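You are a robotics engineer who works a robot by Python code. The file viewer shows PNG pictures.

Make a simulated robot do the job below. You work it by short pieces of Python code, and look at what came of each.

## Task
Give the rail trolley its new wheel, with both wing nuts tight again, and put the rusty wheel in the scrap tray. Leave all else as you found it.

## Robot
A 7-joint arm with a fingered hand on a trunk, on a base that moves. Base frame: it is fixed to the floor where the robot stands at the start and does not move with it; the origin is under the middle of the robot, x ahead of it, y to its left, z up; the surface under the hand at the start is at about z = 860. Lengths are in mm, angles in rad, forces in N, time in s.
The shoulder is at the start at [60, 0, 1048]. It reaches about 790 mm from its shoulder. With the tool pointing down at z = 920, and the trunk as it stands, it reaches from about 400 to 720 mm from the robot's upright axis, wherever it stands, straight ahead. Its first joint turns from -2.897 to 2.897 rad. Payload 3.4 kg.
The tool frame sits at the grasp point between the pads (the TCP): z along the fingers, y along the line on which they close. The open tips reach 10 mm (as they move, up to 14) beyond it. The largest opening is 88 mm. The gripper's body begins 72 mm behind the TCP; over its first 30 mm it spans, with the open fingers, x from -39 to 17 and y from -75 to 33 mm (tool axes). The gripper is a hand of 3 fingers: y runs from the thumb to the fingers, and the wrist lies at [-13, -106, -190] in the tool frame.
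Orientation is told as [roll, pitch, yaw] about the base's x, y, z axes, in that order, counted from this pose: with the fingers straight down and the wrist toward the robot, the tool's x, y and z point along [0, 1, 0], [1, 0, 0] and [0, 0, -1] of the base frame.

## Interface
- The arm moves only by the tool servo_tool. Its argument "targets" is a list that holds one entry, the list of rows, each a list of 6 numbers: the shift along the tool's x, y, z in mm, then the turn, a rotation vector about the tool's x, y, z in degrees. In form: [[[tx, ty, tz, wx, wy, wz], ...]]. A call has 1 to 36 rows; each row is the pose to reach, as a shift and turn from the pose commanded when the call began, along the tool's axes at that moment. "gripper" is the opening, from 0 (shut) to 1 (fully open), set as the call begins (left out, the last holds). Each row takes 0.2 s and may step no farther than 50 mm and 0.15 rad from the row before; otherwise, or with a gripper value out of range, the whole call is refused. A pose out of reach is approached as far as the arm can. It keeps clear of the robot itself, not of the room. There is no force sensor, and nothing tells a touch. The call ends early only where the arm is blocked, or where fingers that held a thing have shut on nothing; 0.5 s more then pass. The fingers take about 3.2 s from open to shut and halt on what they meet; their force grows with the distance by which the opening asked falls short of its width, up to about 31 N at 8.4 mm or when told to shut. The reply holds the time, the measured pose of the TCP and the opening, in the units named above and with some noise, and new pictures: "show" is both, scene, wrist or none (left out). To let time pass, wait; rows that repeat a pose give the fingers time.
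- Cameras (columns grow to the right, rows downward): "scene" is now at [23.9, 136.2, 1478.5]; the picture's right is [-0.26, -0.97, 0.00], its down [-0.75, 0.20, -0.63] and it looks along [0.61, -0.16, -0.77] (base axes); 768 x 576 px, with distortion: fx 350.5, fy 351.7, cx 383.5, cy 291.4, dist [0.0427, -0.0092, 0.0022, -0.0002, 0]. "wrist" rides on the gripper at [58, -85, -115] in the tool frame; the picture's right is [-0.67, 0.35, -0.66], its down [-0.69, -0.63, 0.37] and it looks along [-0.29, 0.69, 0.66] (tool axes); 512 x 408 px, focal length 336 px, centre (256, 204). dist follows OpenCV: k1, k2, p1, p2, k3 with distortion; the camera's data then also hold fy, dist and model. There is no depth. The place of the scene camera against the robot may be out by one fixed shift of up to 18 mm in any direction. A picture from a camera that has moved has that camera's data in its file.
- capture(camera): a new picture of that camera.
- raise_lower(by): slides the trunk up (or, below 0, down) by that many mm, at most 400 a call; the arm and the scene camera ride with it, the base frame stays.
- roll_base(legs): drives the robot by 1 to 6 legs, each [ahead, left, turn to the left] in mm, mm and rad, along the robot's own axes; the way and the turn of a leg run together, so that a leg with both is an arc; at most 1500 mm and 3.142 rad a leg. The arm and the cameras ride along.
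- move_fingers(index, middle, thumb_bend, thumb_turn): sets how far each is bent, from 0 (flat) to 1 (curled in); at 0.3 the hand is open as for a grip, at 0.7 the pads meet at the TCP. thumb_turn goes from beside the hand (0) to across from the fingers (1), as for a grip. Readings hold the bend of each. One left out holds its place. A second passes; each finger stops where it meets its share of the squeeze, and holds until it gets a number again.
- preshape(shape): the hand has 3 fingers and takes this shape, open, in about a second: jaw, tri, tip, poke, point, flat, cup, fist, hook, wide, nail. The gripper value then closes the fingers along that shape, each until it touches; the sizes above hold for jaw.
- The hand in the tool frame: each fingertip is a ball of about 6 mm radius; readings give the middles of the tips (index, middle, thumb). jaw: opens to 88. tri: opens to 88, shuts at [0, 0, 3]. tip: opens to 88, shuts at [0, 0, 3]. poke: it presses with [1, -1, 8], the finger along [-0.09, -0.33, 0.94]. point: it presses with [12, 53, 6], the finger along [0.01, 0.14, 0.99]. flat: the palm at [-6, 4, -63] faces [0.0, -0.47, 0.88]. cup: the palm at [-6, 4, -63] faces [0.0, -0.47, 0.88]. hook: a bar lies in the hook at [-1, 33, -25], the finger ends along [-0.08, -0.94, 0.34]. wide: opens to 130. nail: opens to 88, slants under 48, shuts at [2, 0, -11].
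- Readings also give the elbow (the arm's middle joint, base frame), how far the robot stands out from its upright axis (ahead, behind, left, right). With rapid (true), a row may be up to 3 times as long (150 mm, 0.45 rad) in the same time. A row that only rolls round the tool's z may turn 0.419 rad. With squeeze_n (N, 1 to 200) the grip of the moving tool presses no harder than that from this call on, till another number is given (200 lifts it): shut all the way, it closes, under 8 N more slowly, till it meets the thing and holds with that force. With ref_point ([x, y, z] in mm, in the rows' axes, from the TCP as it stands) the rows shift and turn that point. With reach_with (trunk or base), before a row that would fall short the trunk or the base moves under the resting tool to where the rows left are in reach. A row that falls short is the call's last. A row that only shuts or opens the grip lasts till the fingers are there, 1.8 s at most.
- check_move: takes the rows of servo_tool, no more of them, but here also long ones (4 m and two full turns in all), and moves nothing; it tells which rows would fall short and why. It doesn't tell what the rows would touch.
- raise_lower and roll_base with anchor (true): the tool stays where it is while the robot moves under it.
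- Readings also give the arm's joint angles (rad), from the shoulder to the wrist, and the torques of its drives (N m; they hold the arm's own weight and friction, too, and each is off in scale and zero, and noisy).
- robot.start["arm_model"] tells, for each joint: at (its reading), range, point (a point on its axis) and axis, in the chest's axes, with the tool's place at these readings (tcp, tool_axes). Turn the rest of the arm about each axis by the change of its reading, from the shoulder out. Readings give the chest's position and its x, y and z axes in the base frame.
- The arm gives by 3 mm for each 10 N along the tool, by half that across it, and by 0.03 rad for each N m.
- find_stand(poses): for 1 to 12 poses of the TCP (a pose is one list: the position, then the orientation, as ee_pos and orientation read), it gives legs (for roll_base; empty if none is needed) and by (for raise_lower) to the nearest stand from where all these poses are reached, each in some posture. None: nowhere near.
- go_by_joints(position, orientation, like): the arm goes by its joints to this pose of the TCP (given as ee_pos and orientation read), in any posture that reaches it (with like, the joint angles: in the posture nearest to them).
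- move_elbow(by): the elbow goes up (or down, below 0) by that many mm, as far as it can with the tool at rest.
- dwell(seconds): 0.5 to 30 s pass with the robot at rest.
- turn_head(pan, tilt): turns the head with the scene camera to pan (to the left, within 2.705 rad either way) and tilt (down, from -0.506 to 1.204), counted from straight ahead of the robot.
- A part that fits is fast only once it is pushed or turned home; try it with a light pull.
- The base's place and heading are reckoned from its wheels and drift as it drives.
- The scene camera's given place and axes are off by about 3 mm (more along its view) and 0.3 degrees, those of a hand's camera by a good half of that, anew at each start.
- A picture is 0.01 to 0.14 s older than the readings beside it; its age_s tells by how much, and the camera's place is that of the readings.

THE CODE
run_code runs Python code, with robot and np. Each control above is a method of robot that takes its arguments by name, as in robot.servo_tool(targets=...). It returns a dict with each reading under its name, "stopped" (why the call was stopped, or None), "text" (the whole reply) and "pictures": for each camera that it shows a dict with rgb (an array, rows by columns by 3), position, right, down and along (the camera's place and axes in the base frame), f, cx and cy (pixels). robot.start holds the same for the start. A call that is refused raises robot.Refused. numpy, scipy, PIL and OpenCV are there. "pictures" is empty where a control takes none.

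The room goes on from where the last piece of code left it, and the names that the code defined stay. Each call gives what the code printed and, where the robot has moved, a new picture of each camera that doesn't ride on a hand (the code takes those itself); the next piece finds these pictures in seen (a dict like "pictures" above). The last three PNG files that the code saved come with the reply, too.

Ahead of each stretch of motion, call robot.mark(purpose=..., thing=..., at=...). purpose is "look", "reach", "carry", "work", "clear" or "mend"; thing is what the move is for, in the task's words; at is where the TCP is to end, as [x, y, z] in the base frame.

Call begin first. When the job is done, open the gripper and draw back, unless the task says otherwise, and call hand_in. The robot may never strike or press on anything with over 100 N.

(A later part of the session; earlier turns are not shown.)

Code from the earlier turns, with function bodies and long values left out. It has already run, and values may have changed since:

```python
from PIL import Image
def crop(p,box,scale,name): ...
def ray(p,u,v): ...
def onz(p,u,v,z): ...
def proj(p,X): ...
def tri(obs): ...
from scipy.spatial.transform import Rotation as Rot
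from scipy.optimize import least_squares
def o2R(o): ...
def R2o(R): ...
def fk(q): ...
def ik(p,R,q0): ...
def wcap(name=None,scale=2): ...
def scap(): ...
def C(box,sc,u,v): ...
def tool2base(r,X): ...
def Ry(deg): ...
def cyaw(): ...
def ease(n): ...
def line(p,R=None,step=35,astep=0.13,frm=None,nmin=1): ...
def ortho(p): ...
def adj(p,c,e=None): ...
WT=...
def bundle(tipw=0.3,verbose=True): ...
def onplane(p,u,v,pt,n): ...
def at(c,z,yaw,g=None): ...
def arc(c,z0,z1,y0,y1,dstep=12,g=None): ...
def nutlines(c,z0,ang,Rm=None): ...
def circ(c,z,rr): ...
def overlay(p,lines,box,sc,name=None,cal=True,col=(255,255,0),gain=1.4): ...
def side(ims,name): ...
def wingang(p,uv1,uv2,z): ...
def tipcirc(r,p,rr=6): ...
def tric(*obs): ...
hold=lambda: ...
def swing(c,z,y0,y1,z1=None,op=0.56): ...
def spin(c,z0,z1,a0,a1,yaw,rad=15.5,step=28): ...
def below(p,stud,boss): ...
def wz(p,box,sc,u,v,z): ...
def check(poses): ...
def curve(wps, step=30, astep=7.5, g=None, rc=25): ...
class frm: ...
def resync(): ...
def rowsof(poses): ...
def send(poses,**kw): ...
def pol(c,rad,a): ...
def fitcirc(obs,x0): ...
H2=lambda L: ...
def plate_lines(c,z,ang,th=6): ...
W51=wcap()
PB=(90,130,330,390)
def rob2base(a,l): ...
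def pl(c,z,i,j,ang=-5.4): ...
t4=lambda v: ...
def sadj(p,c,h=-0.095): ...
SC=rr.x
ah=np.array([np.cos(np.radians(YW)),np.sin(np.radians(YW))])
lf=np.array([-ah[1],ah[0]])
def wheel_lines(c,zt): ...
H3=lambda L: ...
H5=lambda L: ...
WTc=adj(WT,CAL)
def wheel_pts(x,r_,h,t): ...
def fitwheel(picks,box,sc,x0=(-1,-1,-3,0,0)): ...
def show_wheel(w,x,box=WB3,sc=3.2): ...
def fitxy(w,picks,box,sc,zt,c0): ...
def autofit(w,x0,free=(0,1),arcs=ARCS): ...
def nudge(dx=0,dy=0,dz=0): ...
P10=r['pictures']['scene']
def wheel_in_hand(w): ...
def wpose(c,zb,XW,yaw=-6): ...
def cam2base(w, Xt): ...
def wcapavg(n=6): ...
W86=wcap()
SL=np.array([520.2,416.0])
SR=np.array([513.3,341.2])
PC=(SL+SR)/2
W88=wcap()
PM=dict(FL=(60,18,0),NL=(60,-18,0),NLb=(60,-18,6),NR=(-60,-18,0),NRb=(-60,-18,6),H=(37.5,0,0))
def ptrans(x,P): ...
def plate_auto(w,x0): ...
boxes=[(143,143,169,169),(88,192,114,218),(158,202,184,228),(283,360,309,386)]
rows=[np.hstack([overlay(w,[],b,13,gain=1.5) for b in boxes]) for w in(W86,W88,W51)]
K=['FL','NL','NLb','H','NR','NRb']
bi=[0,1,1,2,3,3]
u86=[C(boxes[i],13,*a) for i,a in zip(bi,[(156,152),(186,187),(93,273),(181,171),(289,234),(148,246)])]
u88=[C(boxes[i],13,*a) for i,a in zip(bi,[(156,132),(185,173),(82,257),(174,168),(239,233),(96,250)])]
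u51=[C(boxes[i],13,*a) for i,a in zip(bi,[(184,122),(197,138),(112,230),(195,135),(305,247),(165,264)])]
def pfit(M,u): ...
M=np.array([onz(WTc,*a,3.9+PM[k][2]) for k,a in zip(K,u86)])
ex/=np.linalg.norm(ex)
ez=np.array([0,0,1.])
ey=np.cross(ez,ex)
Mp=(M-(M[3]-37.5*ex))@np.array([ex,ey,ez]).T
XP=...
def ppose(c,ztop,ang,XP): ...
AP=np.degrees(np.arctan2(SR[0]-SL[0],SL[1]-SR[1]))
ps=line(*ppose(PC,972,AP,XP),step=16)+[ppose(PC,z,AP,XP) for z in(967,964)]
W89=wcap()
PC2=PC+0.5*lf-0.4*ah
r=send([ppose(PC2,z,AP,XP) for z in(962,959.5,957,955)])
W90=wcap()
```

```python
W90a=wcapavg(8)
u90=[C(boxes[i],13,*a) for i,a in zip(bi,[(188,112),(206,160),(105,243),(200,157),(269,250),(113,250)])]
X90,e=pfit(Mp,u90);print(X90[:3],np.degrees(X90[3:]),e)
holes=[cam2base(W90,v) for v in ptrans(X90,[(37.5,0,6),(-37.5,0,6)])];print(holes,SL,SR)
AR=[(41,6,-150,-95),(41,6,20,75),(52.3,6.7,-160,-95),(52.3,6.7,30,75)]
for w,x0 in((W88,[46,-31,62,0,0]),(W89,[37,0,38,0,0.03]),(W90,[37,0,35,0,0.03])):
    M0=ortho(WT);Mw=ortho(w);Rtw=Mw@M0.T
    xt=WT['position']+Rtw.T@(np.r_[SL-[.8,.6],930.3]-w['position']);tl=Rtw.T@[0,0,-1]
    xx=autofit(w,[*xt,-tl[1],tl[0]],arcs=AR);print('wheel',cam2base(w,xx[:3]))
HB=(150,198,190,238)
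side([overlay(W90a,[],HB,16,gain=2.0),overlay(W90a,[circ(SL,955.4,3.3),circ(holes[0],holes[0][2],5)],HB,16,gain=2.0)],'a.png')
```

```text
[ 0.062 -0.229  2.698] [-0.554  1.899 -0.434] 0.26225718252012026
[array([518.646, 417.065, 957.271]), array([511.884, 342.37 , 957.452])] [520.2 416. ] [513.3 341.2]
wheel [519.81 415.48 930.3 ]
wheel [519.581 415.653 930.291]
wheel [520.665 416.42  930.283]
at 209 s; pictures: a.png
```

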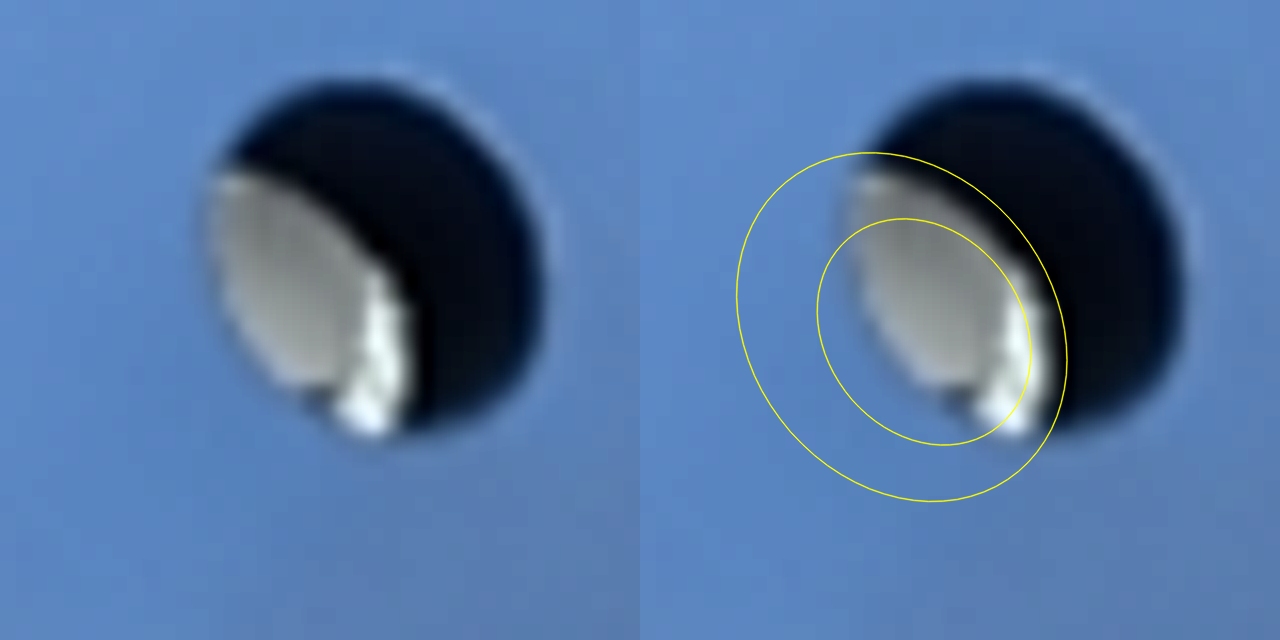

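```python
robot.mark(purpose='mend',thing='blue plate',at=[518,379,943])
PC3=PC2+1.5*ah+0.4*lf
r=send([ppose(PC2,960,AP,XP),ppose(PC3,961.8,AP,XP)])
W91=wcapavg(6)
side([overlay(W90a,[],HB,16,gain=2.0),overlay(W91,[],HB,16,gain=2.0)],'a.png')
Image.fromarray(np.hstack([overlay(W91,[],b,13,gain=1.5) for b in boxes])).save('b.png')
```

```text
t 210.3 pos [515.8, 378.9, 966.1] yaw -5.7 dp [-2.2 -0.3  0.1] dr [-0.17  0.    0.2 ] open 30.0 tq [-0.15, -6.71, 0.59, -3.6, 0.04, -0.51, 0.05]
at 210 s; pictures: scene, a.png, b.png
```

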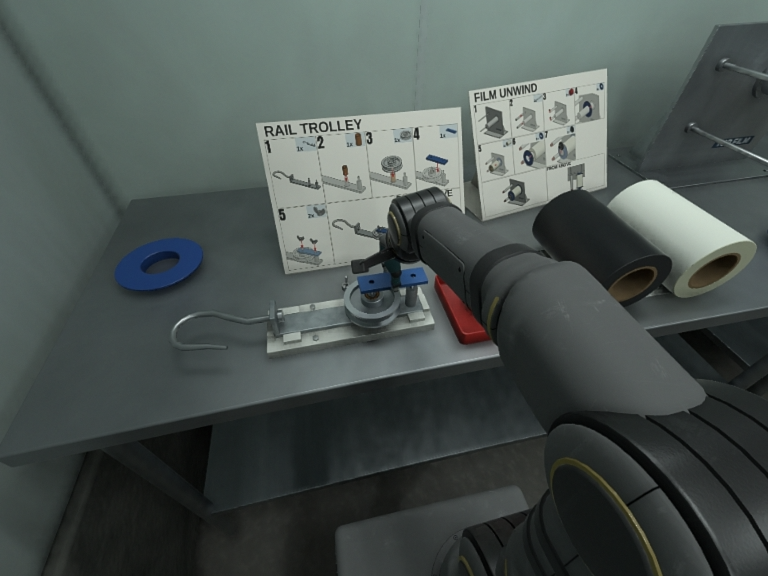

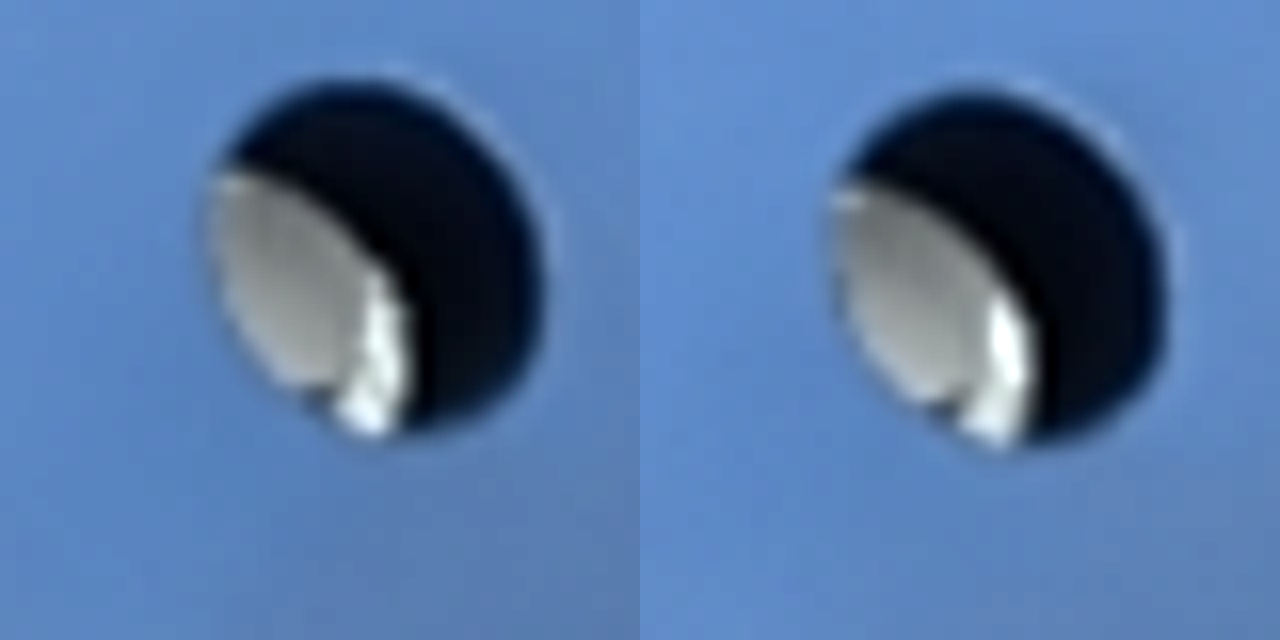

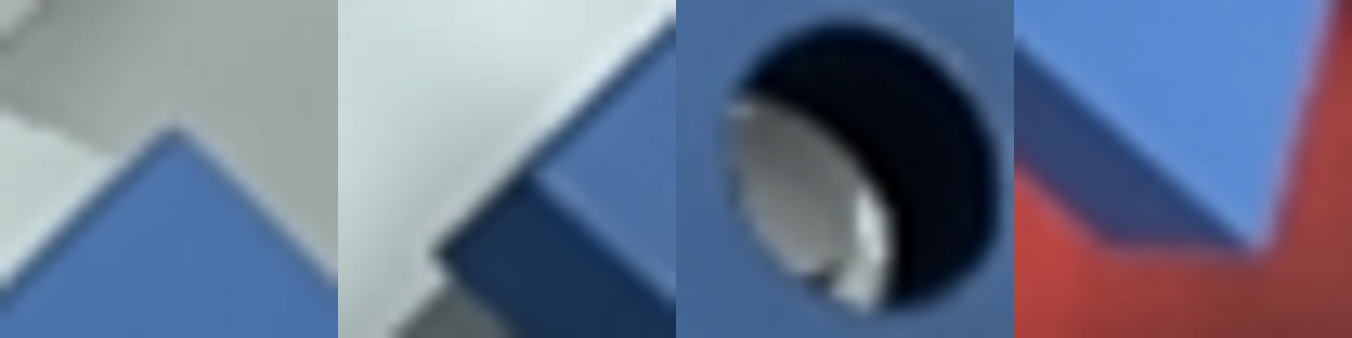

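```python
r=send([ppose(PC3,963.3,AP,XP)])
W92=wcapavg(6)
side([overlay(W91,[],HB,16,gain=2.0),overlay(W92,[],HB,16,gain=2.0)],'a.png')
Image.fromarray(np.hstack([overlay(W92,[],b,13,gain=1.5) for b in boxes])).save('b.png')
def wheelxy(w):
    M0=ortho(WT);Mw=ortho(w);Rtw=Mw@M0.T
    xt=WT['position']+Rtw.T@(np.r_[SL-[.4,.5],930.3]-w['position']);tl=Rtw.T@[0,0,-1]
    xx=autofit(w,[*xt,-tl[1],tl[0]],arcs=AR);return cam2base(w,xx[:3]),xx[:3]
for w in(W89,W90,W91,W92): print(wheelxy(w))
```

```text
t 210.8 pos [517.4, 378.7, 966.4] yaw -5.7 dp [-0.6 -0.5 -1.1] dr [-0.16  0.12  0.2 ] open 30.0 tq [0.13, -8.42, 0.08, -4.26, -0.06, -0.53, -0.01]
(array([519.578, 415.654, 930.293]), array([39.323,  1.567, 36.878]))
(array([520.623, 416.458, 930.278]), array([38.286,  1.021, 34.48 ]))
(array([521.466, 415.367, 930.317]), array([38.068,  1.3  , 34.847]))
(array([521.704, 415.503, 930.314]), array([37.644,  0.69 , 34.665]))
at 211 s; pictures: scene, a.png, b.png
```

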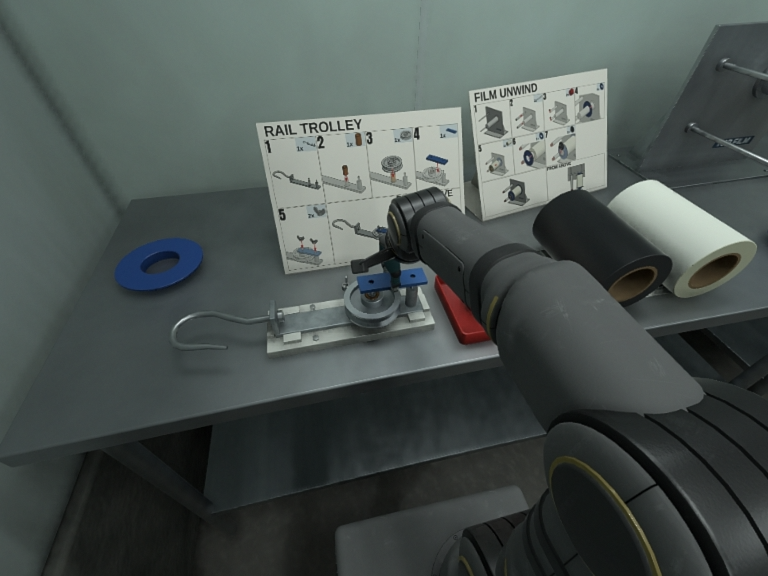

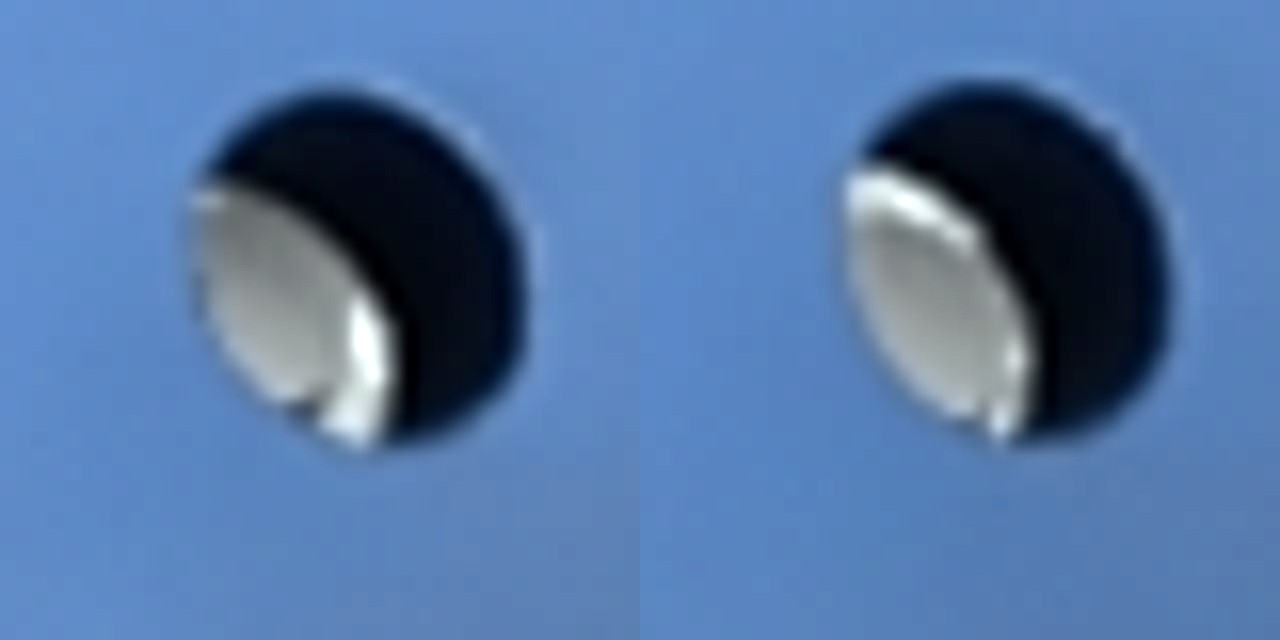

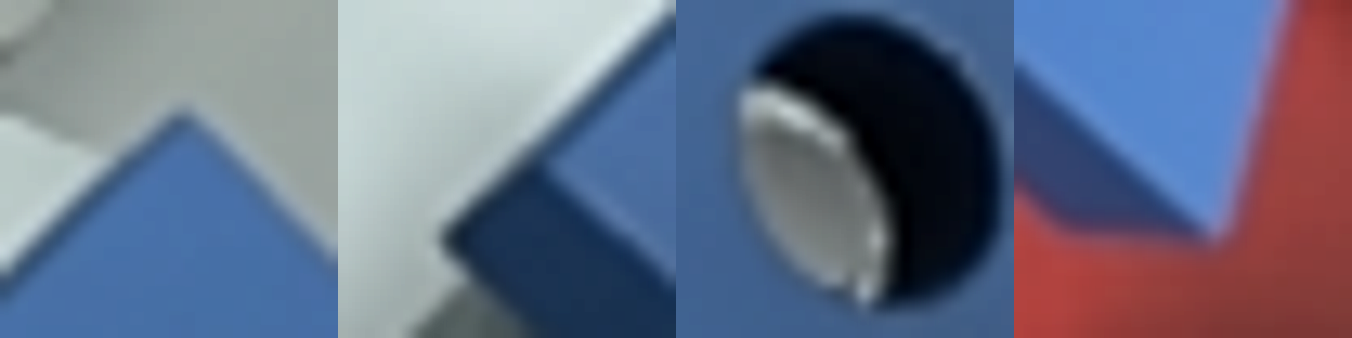

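```python
u92=[C(boxes[i],13,*a) for i,a in zip(bi,[(184,105),(203,160),(100,238),(193,160),(208,246),(50,234)])]
X92,e=pfit(Mp,u92);print(X92[:3],np.degrees(X92[3:]),e)
print([cam2base(W92,v) for v in ptrans(X92,[(37.5,0,6),(-37.5,0,6)])],wz(W92,HB,16,260,317,955.4))
print(ptrans(X92,[(37.5,0,6),(-37.5,0,6)]))
JB=(125,300,255,400)
side([overlay(W88,[circ(SR,887,10)],JB,5.5,gain=1.3),overlay(W92,[circ(SR,887,10)],JB,5.5,gain=1.3)],'a.png')
ss=[scap() for _ in range(6)];P12=dict(ss[0],rgb=np.mean([a['rgb'] for a in ss],0).astype(np.uint8))
crop(P12,(345,255,445,325),12,'c.png')
```

```text
[ 0.257 -0.229  3.937] [-0.686  3.555 -0.7  ] 0.3795098383872226
[array([520.228, 417.021, 957.329]), array([513.876, 342.316, 955.344])] [521.9 416.4 955.4]
[[ 38.054  -0.631   7.603]
 [-36.796   0.312  12.248]]
at 211 s; pictures: a.png, c.png
```

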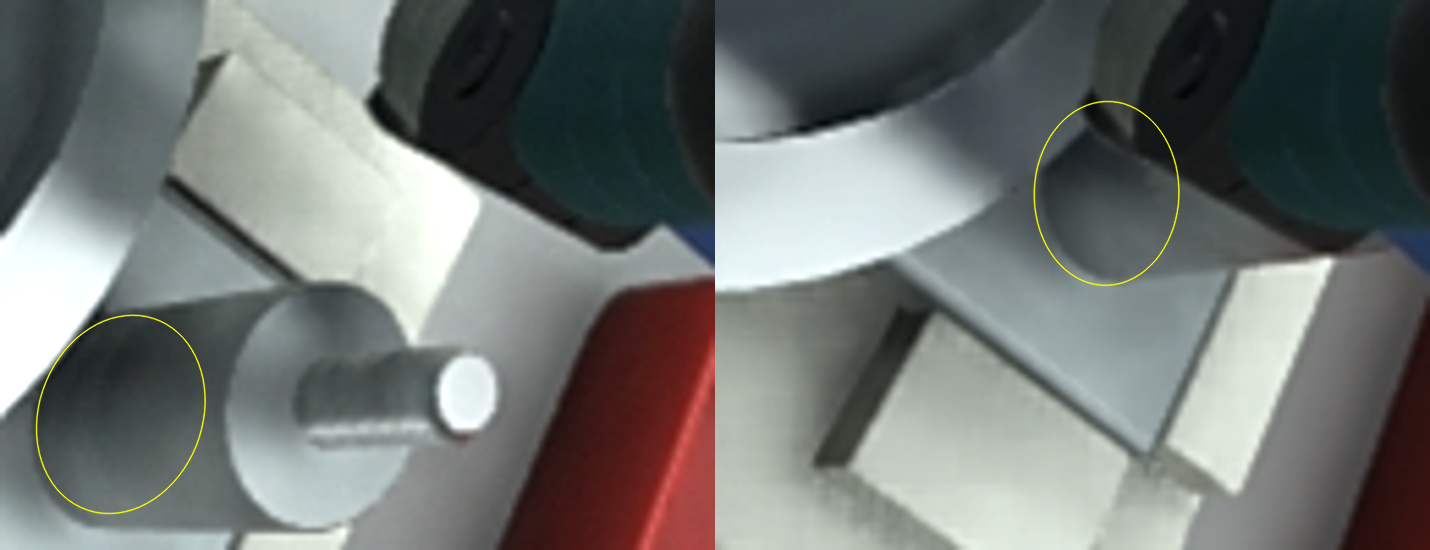

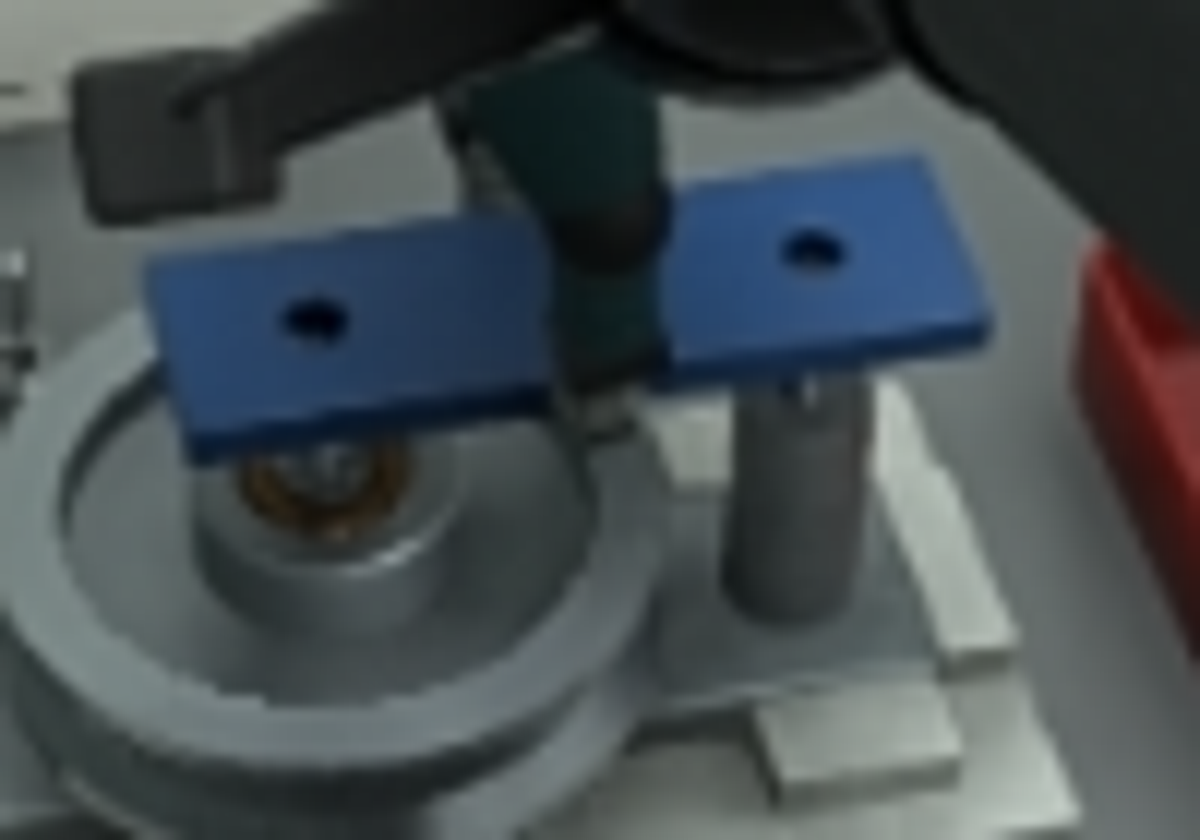

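```python
PC4=PC3+[1.1,-0.5]
r=send([ppose(PC4,z,AP,XP) for z in(963.3,962,960.3,958.5)])
W93=wcapavg(4)
side([overlay(W92,[],HB,16,gain=2.0),overlay(W93,[],HB,16,gain=2.0)],'a.png')
Image.fromarray(np.hstack([overlay(W93,[],b,13,gain=1.5) for b in boxes])).save('b.png')
crop(scap(),(345,255,445,325),10,'c.png')
```

```text
t 212.0 pos [518.5, 378.5, 963.5] yaw -5.7 dp [-0.6 -0.2  0.8] dr [-0.16  0.12  0.2 ] open 30.0 tq [0.22, -8.53, 0.25, -4.04, -0.24, -0.73, 0.07]
at 212 s; pictures: scene, a.png, b.png, c.png
```

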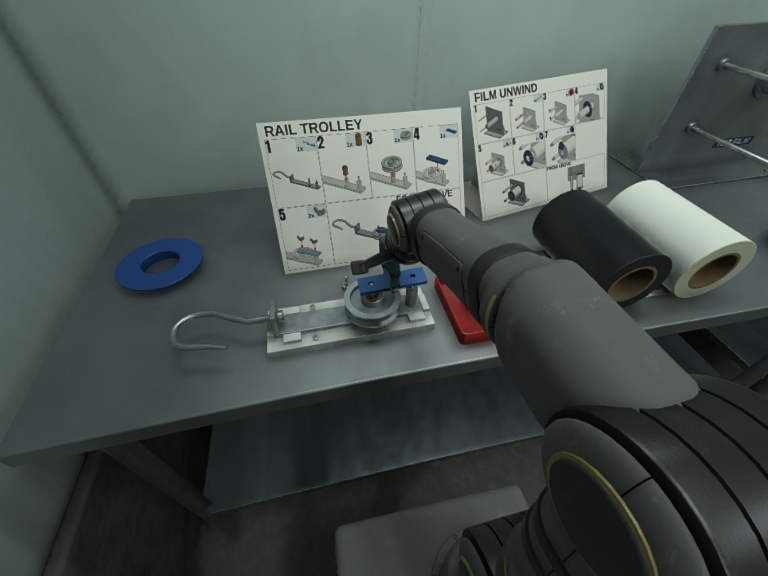

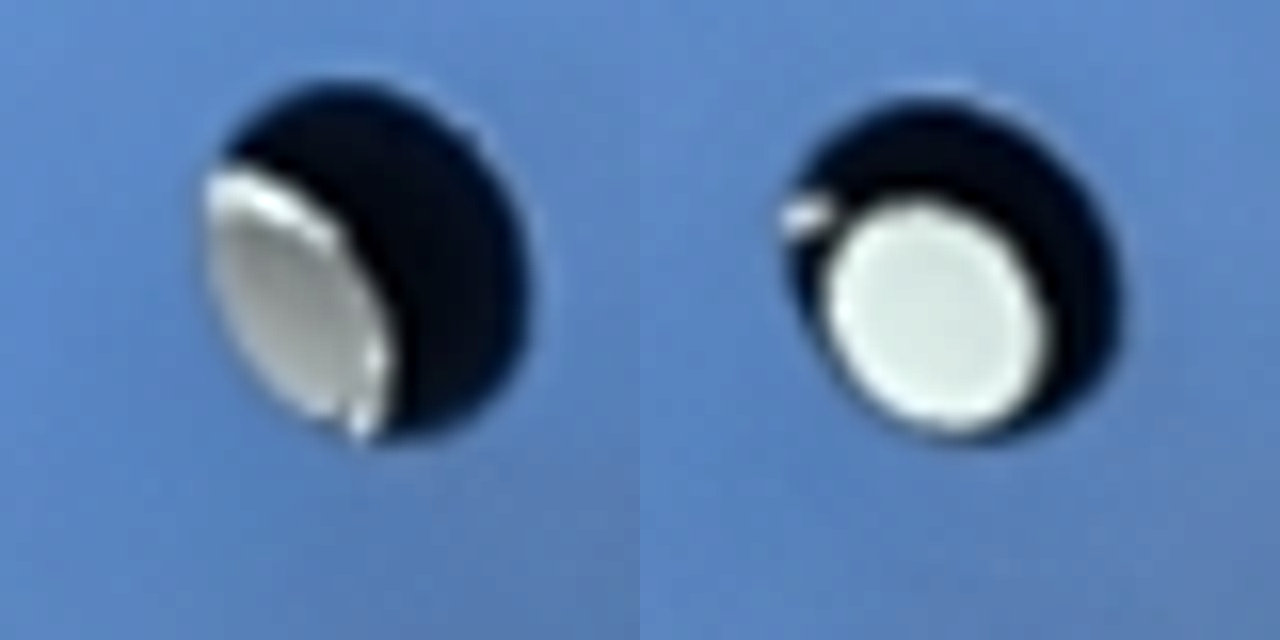

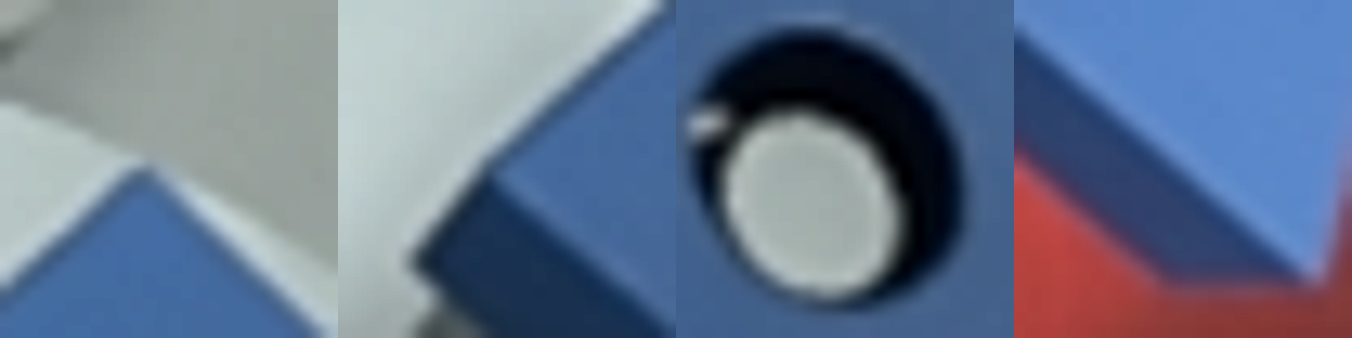

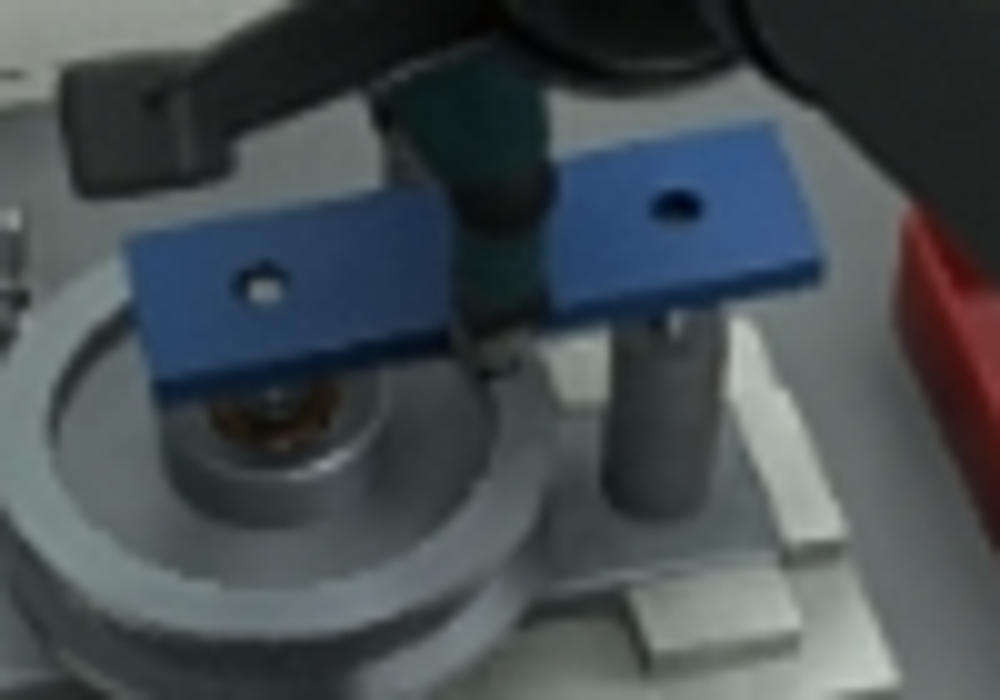

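```python
u93=[C(boxes[i],13,*a) for i,a in zip(bi,[(147,160),(155,167),(72,262),(153,168),(309,285),(150,291)])]
X93,e=pfit(Mp,u93);print(X93[:3],np.degrees(X93[3:]),e)
hh=[cam2base(W93,v) for v in ptrans(X93,[(37.5,0,6),(-37.5,0,6)])];print(hh,wz(W93,HB,16,296,317,955.4))
print('plate angle',np.degrees(np.arctan2(hh[1][0]-hh[0][0],hh[0][1]-hh[1][1])))
side([overlay(W88,[circ(SR,887,10),circ(SR,933,10)],JB,5.5,gain=1.3),overlay(W93,[circ(SR,887,10),circ(SR,933,10)],(170,300,300,400),5.5,gain=1.3)],'a.png')
def savg(n=8):
    ss=[scap() for _ in range(n)];return dict(ss[0],rgb=np.mean([a['rgb'] for a in ss],0).astype(np.uint8))
P13=savg()
SB2=(395,262,431,312)
side([overlay(P10,[],SB2,18,gain=1.8),overlay(P13,[],SB2,18,gain=1.8)],'b.png')
s13=sadj(P13,SC,-0.107)
J=lambda d:(proj(s13,np.r_[SR,955.4]+d)-proj(s13,np.r_[SR,955.4]))[0]*18
print(J([1,0,0]),J([0,1,0]),J([0,0,1]))
```

```text
[ 0.43  -0.365  3.686] [-0.382 -1.996  1.16 ] 0.3369067188211732
[array([519.769, 415.247, 951.701]), array([510.726, 340.987, 957.056])] [519.6 415.  955.4]
plate angle -6.942847089106254
[-3.587 -6.68 ] [-9.475  2.102] [ 0.6   -7.346]
at 212 s; pictures: a.png, b.png
```

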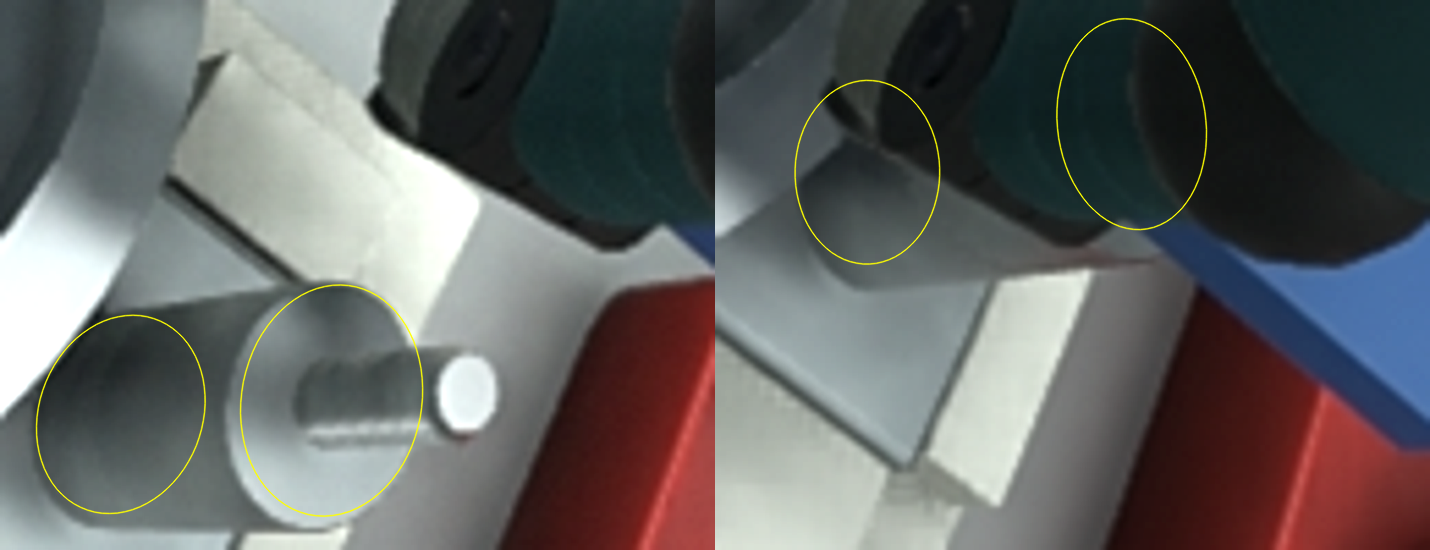

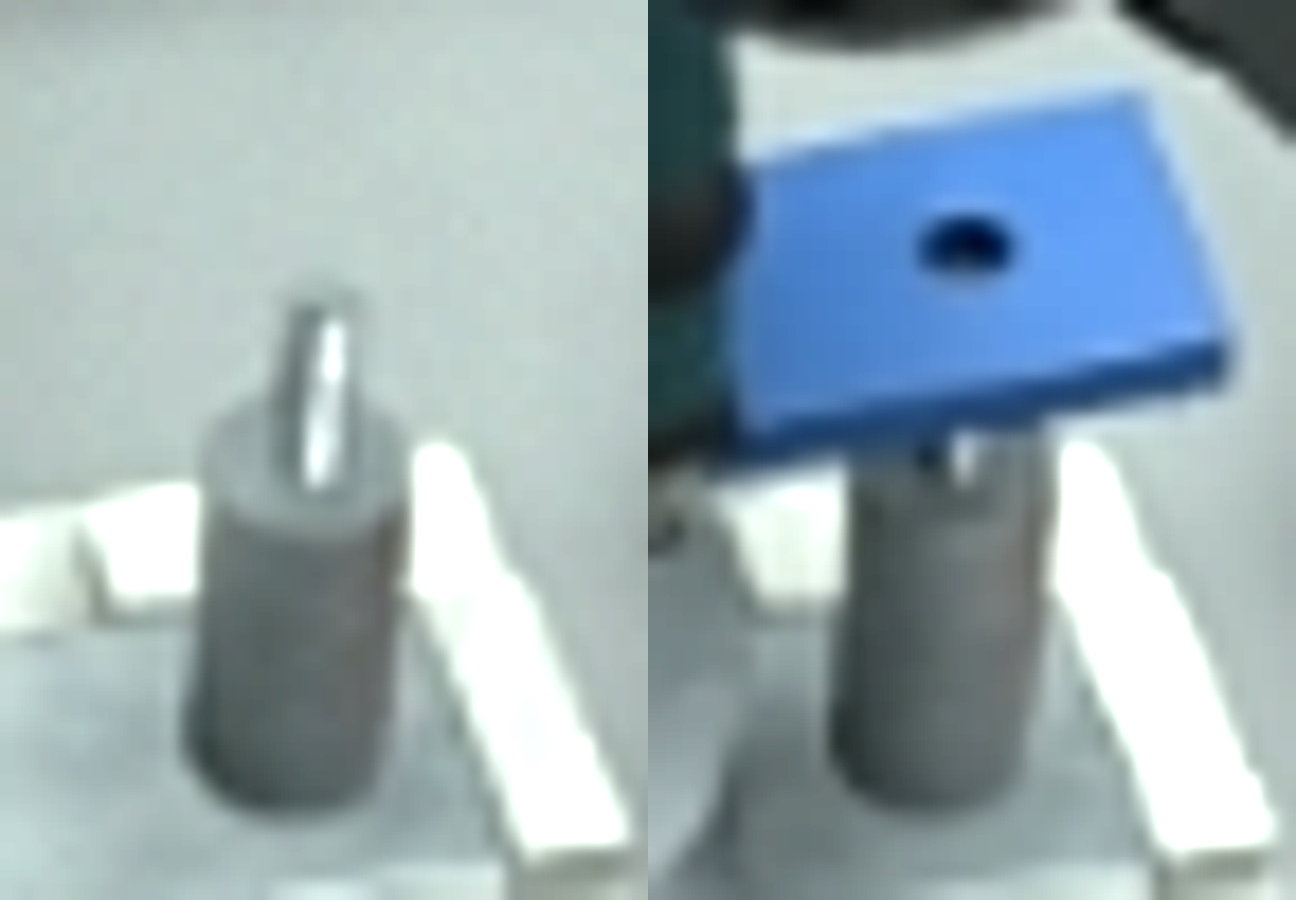

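```python
def pw(dl,da,z):  # dl: along the plate; da: sideways at the right hole
    return ppose(PC4+dl*lf+0.5*da*ah,z,AP+np.degrees(da/75),XP)
r=send([pw(-0.8,0,958.3),pw(-0.8,0.9,958),pw(-0.8,-0.9,957.7),pw(-0.6,0,957.3)])
W94=wcapavg(4)
Image.fromarray(np.hstack([overlay(W94,[],b,13,gain=1.5) for b in boxes])).save('b.png')
P14=savg();crop(P14,(345,255,445,325),12,'c.png')
```

```text
t 213.0 pos [518.8, 377.3, 961.4] yaw -6.2 dp [-0.2 -0.8 -0.1] dr [-0.11  0.05 -0.32] open 30.0 tq [0.35, -9.1, -0.63, -3.98, -0.21, -0.68, -0.06]
at 213 s; pictures: scene, b.png, c.png
```

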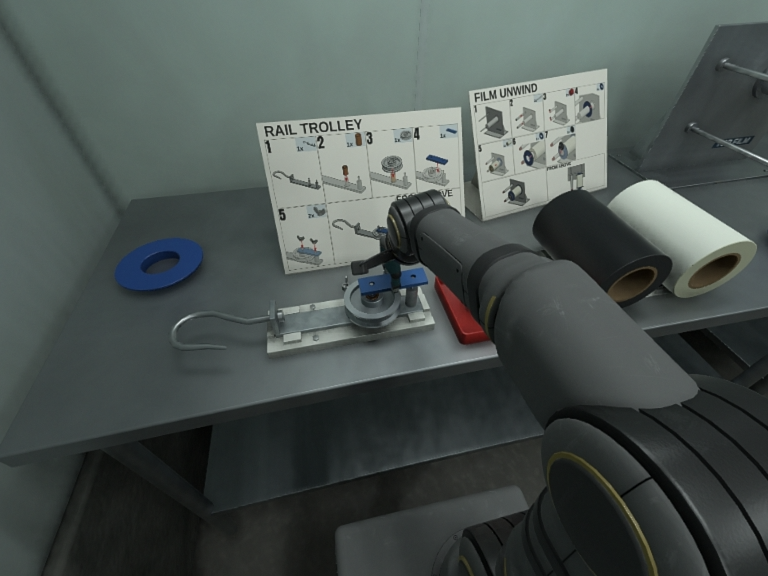

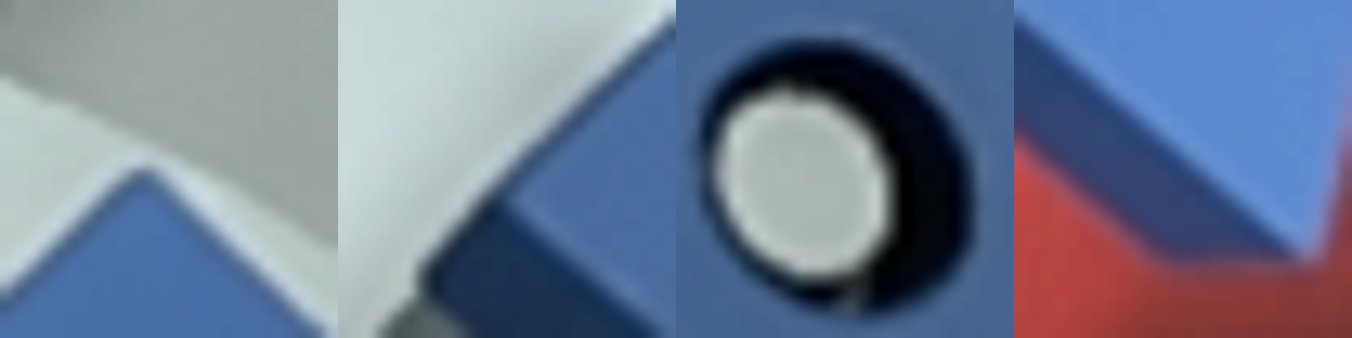

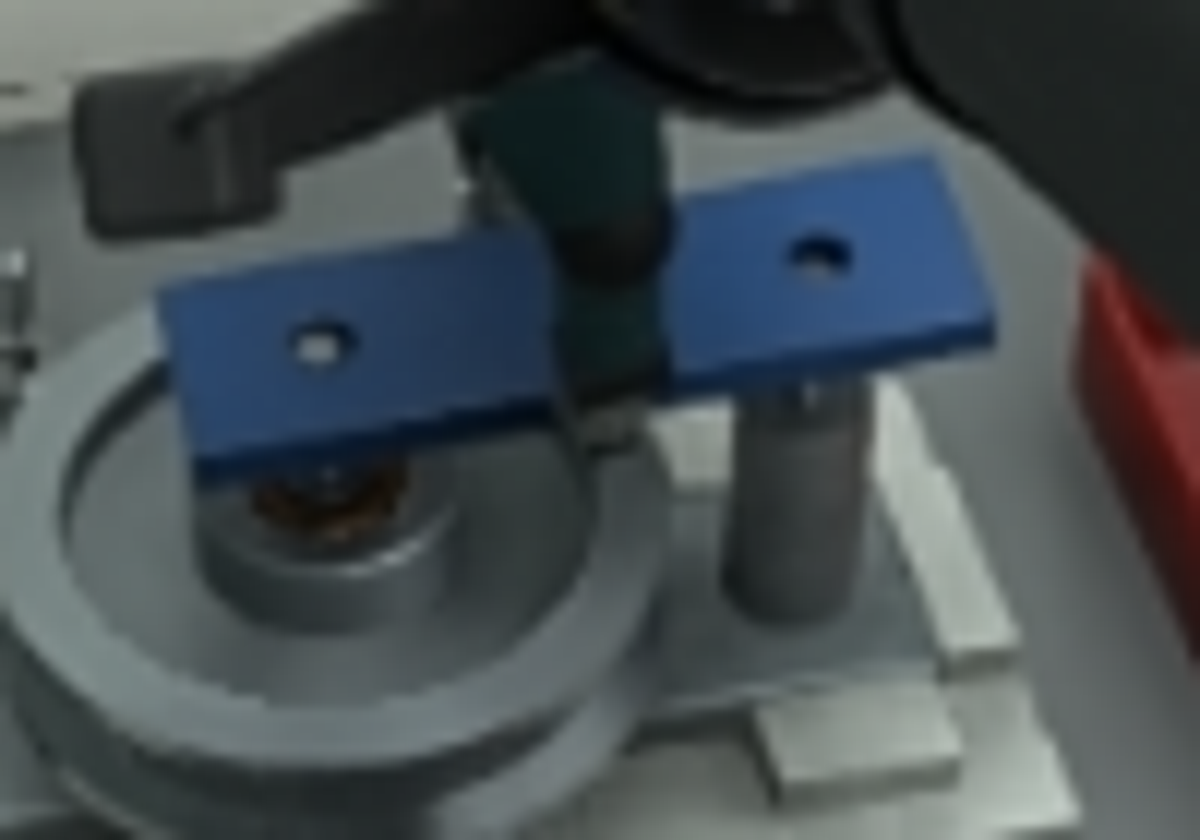

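```python
robot.mark(purpose='carry',thing='blue plate',at=[519,378,943])
r=send([pw(-0.4,0,z) for z in(955.5,953,950)])
W95=wcapavg(4)
Image.fromarray(np.hstack([overlay(W95,[],b,13,gain=1.5) for b in boxes])).save('b.png')
P14=savg();crop(P14,(345,255,445,325),12,'c.png')
```

```text
t 213.9 pos [518.5, 378.3, 954.7] yaw -6.1 dp [-0.6 -0.   0.5] dr [-0.1   0.11 -0.14] open 29.5 tq [0.53, -9.24, -0.21, -3.93, -0.18, -0.69, -0.02]
at 214 s; pictures: scene, b.png, c.png
```

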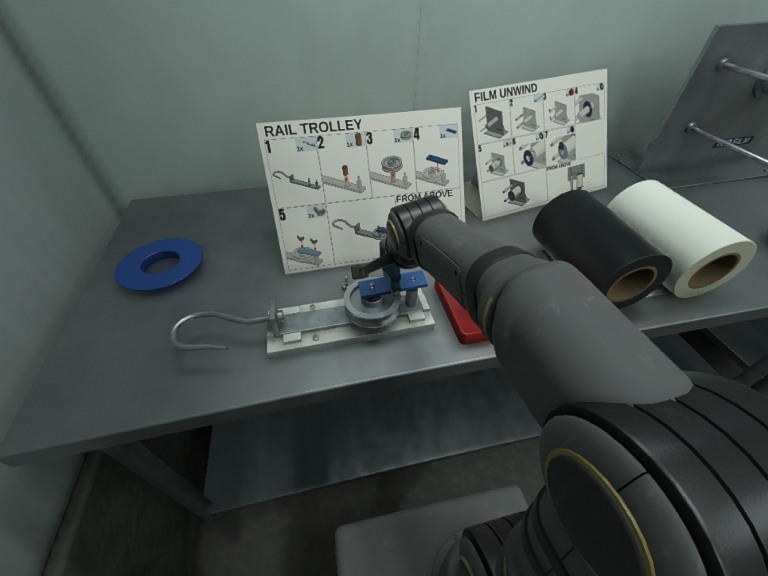

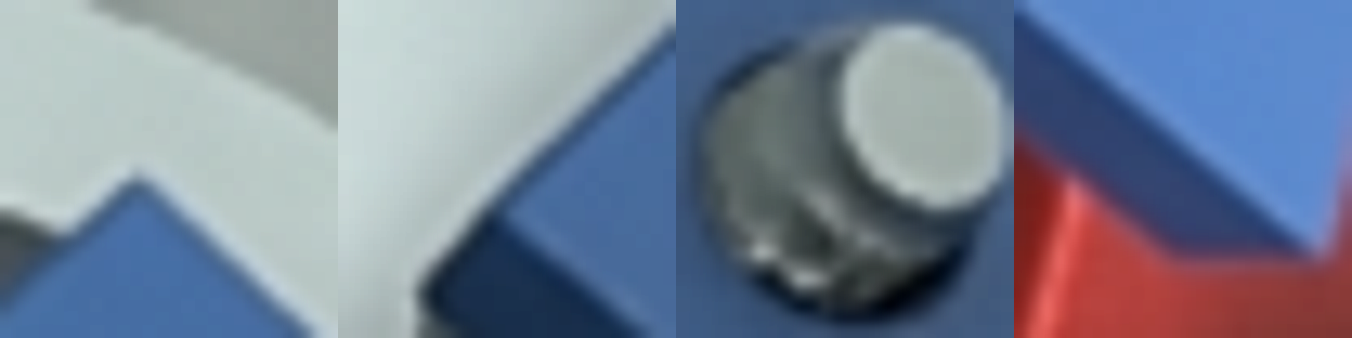

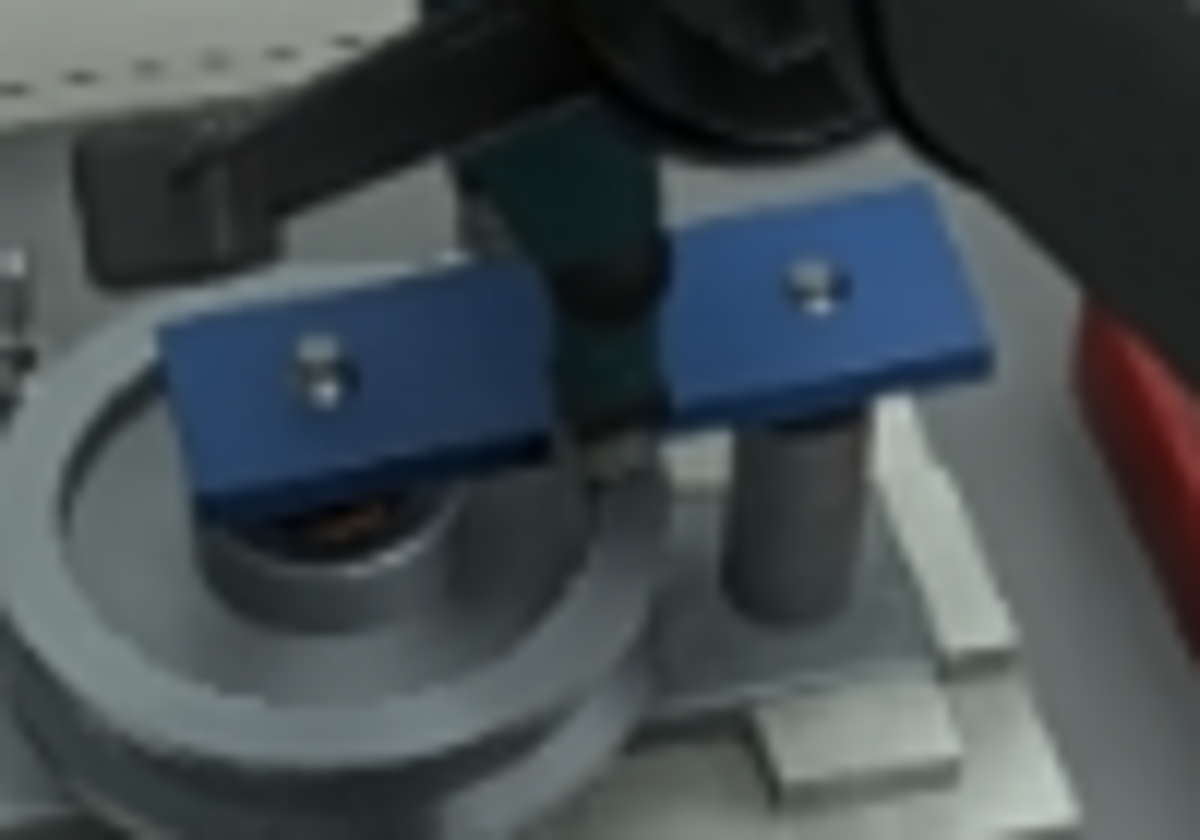

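```python
r=send([pw(-0.2,0,z) for z in(946.5,943,940,938)])
W96=wcapavg(4)
side([overlay(w,[],PB,3,gain=1.3) for w in(W51,W96)],'a.png')
P14=savg();crop(P14,(345,255,445,325),12,'c.png')
```

```text
t 215.2 pos [518.4, 378.6, 941.8] yaw -6.1 dp [-0.7  0.1 -0.4] dr [-0.17 -0.06 -0.2 ] open 29.5 tq [-0.14, -7.75, 0.4, -3.47, 0.05, -0.31, -0.03]
at 215 s; pictures: scene, a.png, c.png
```

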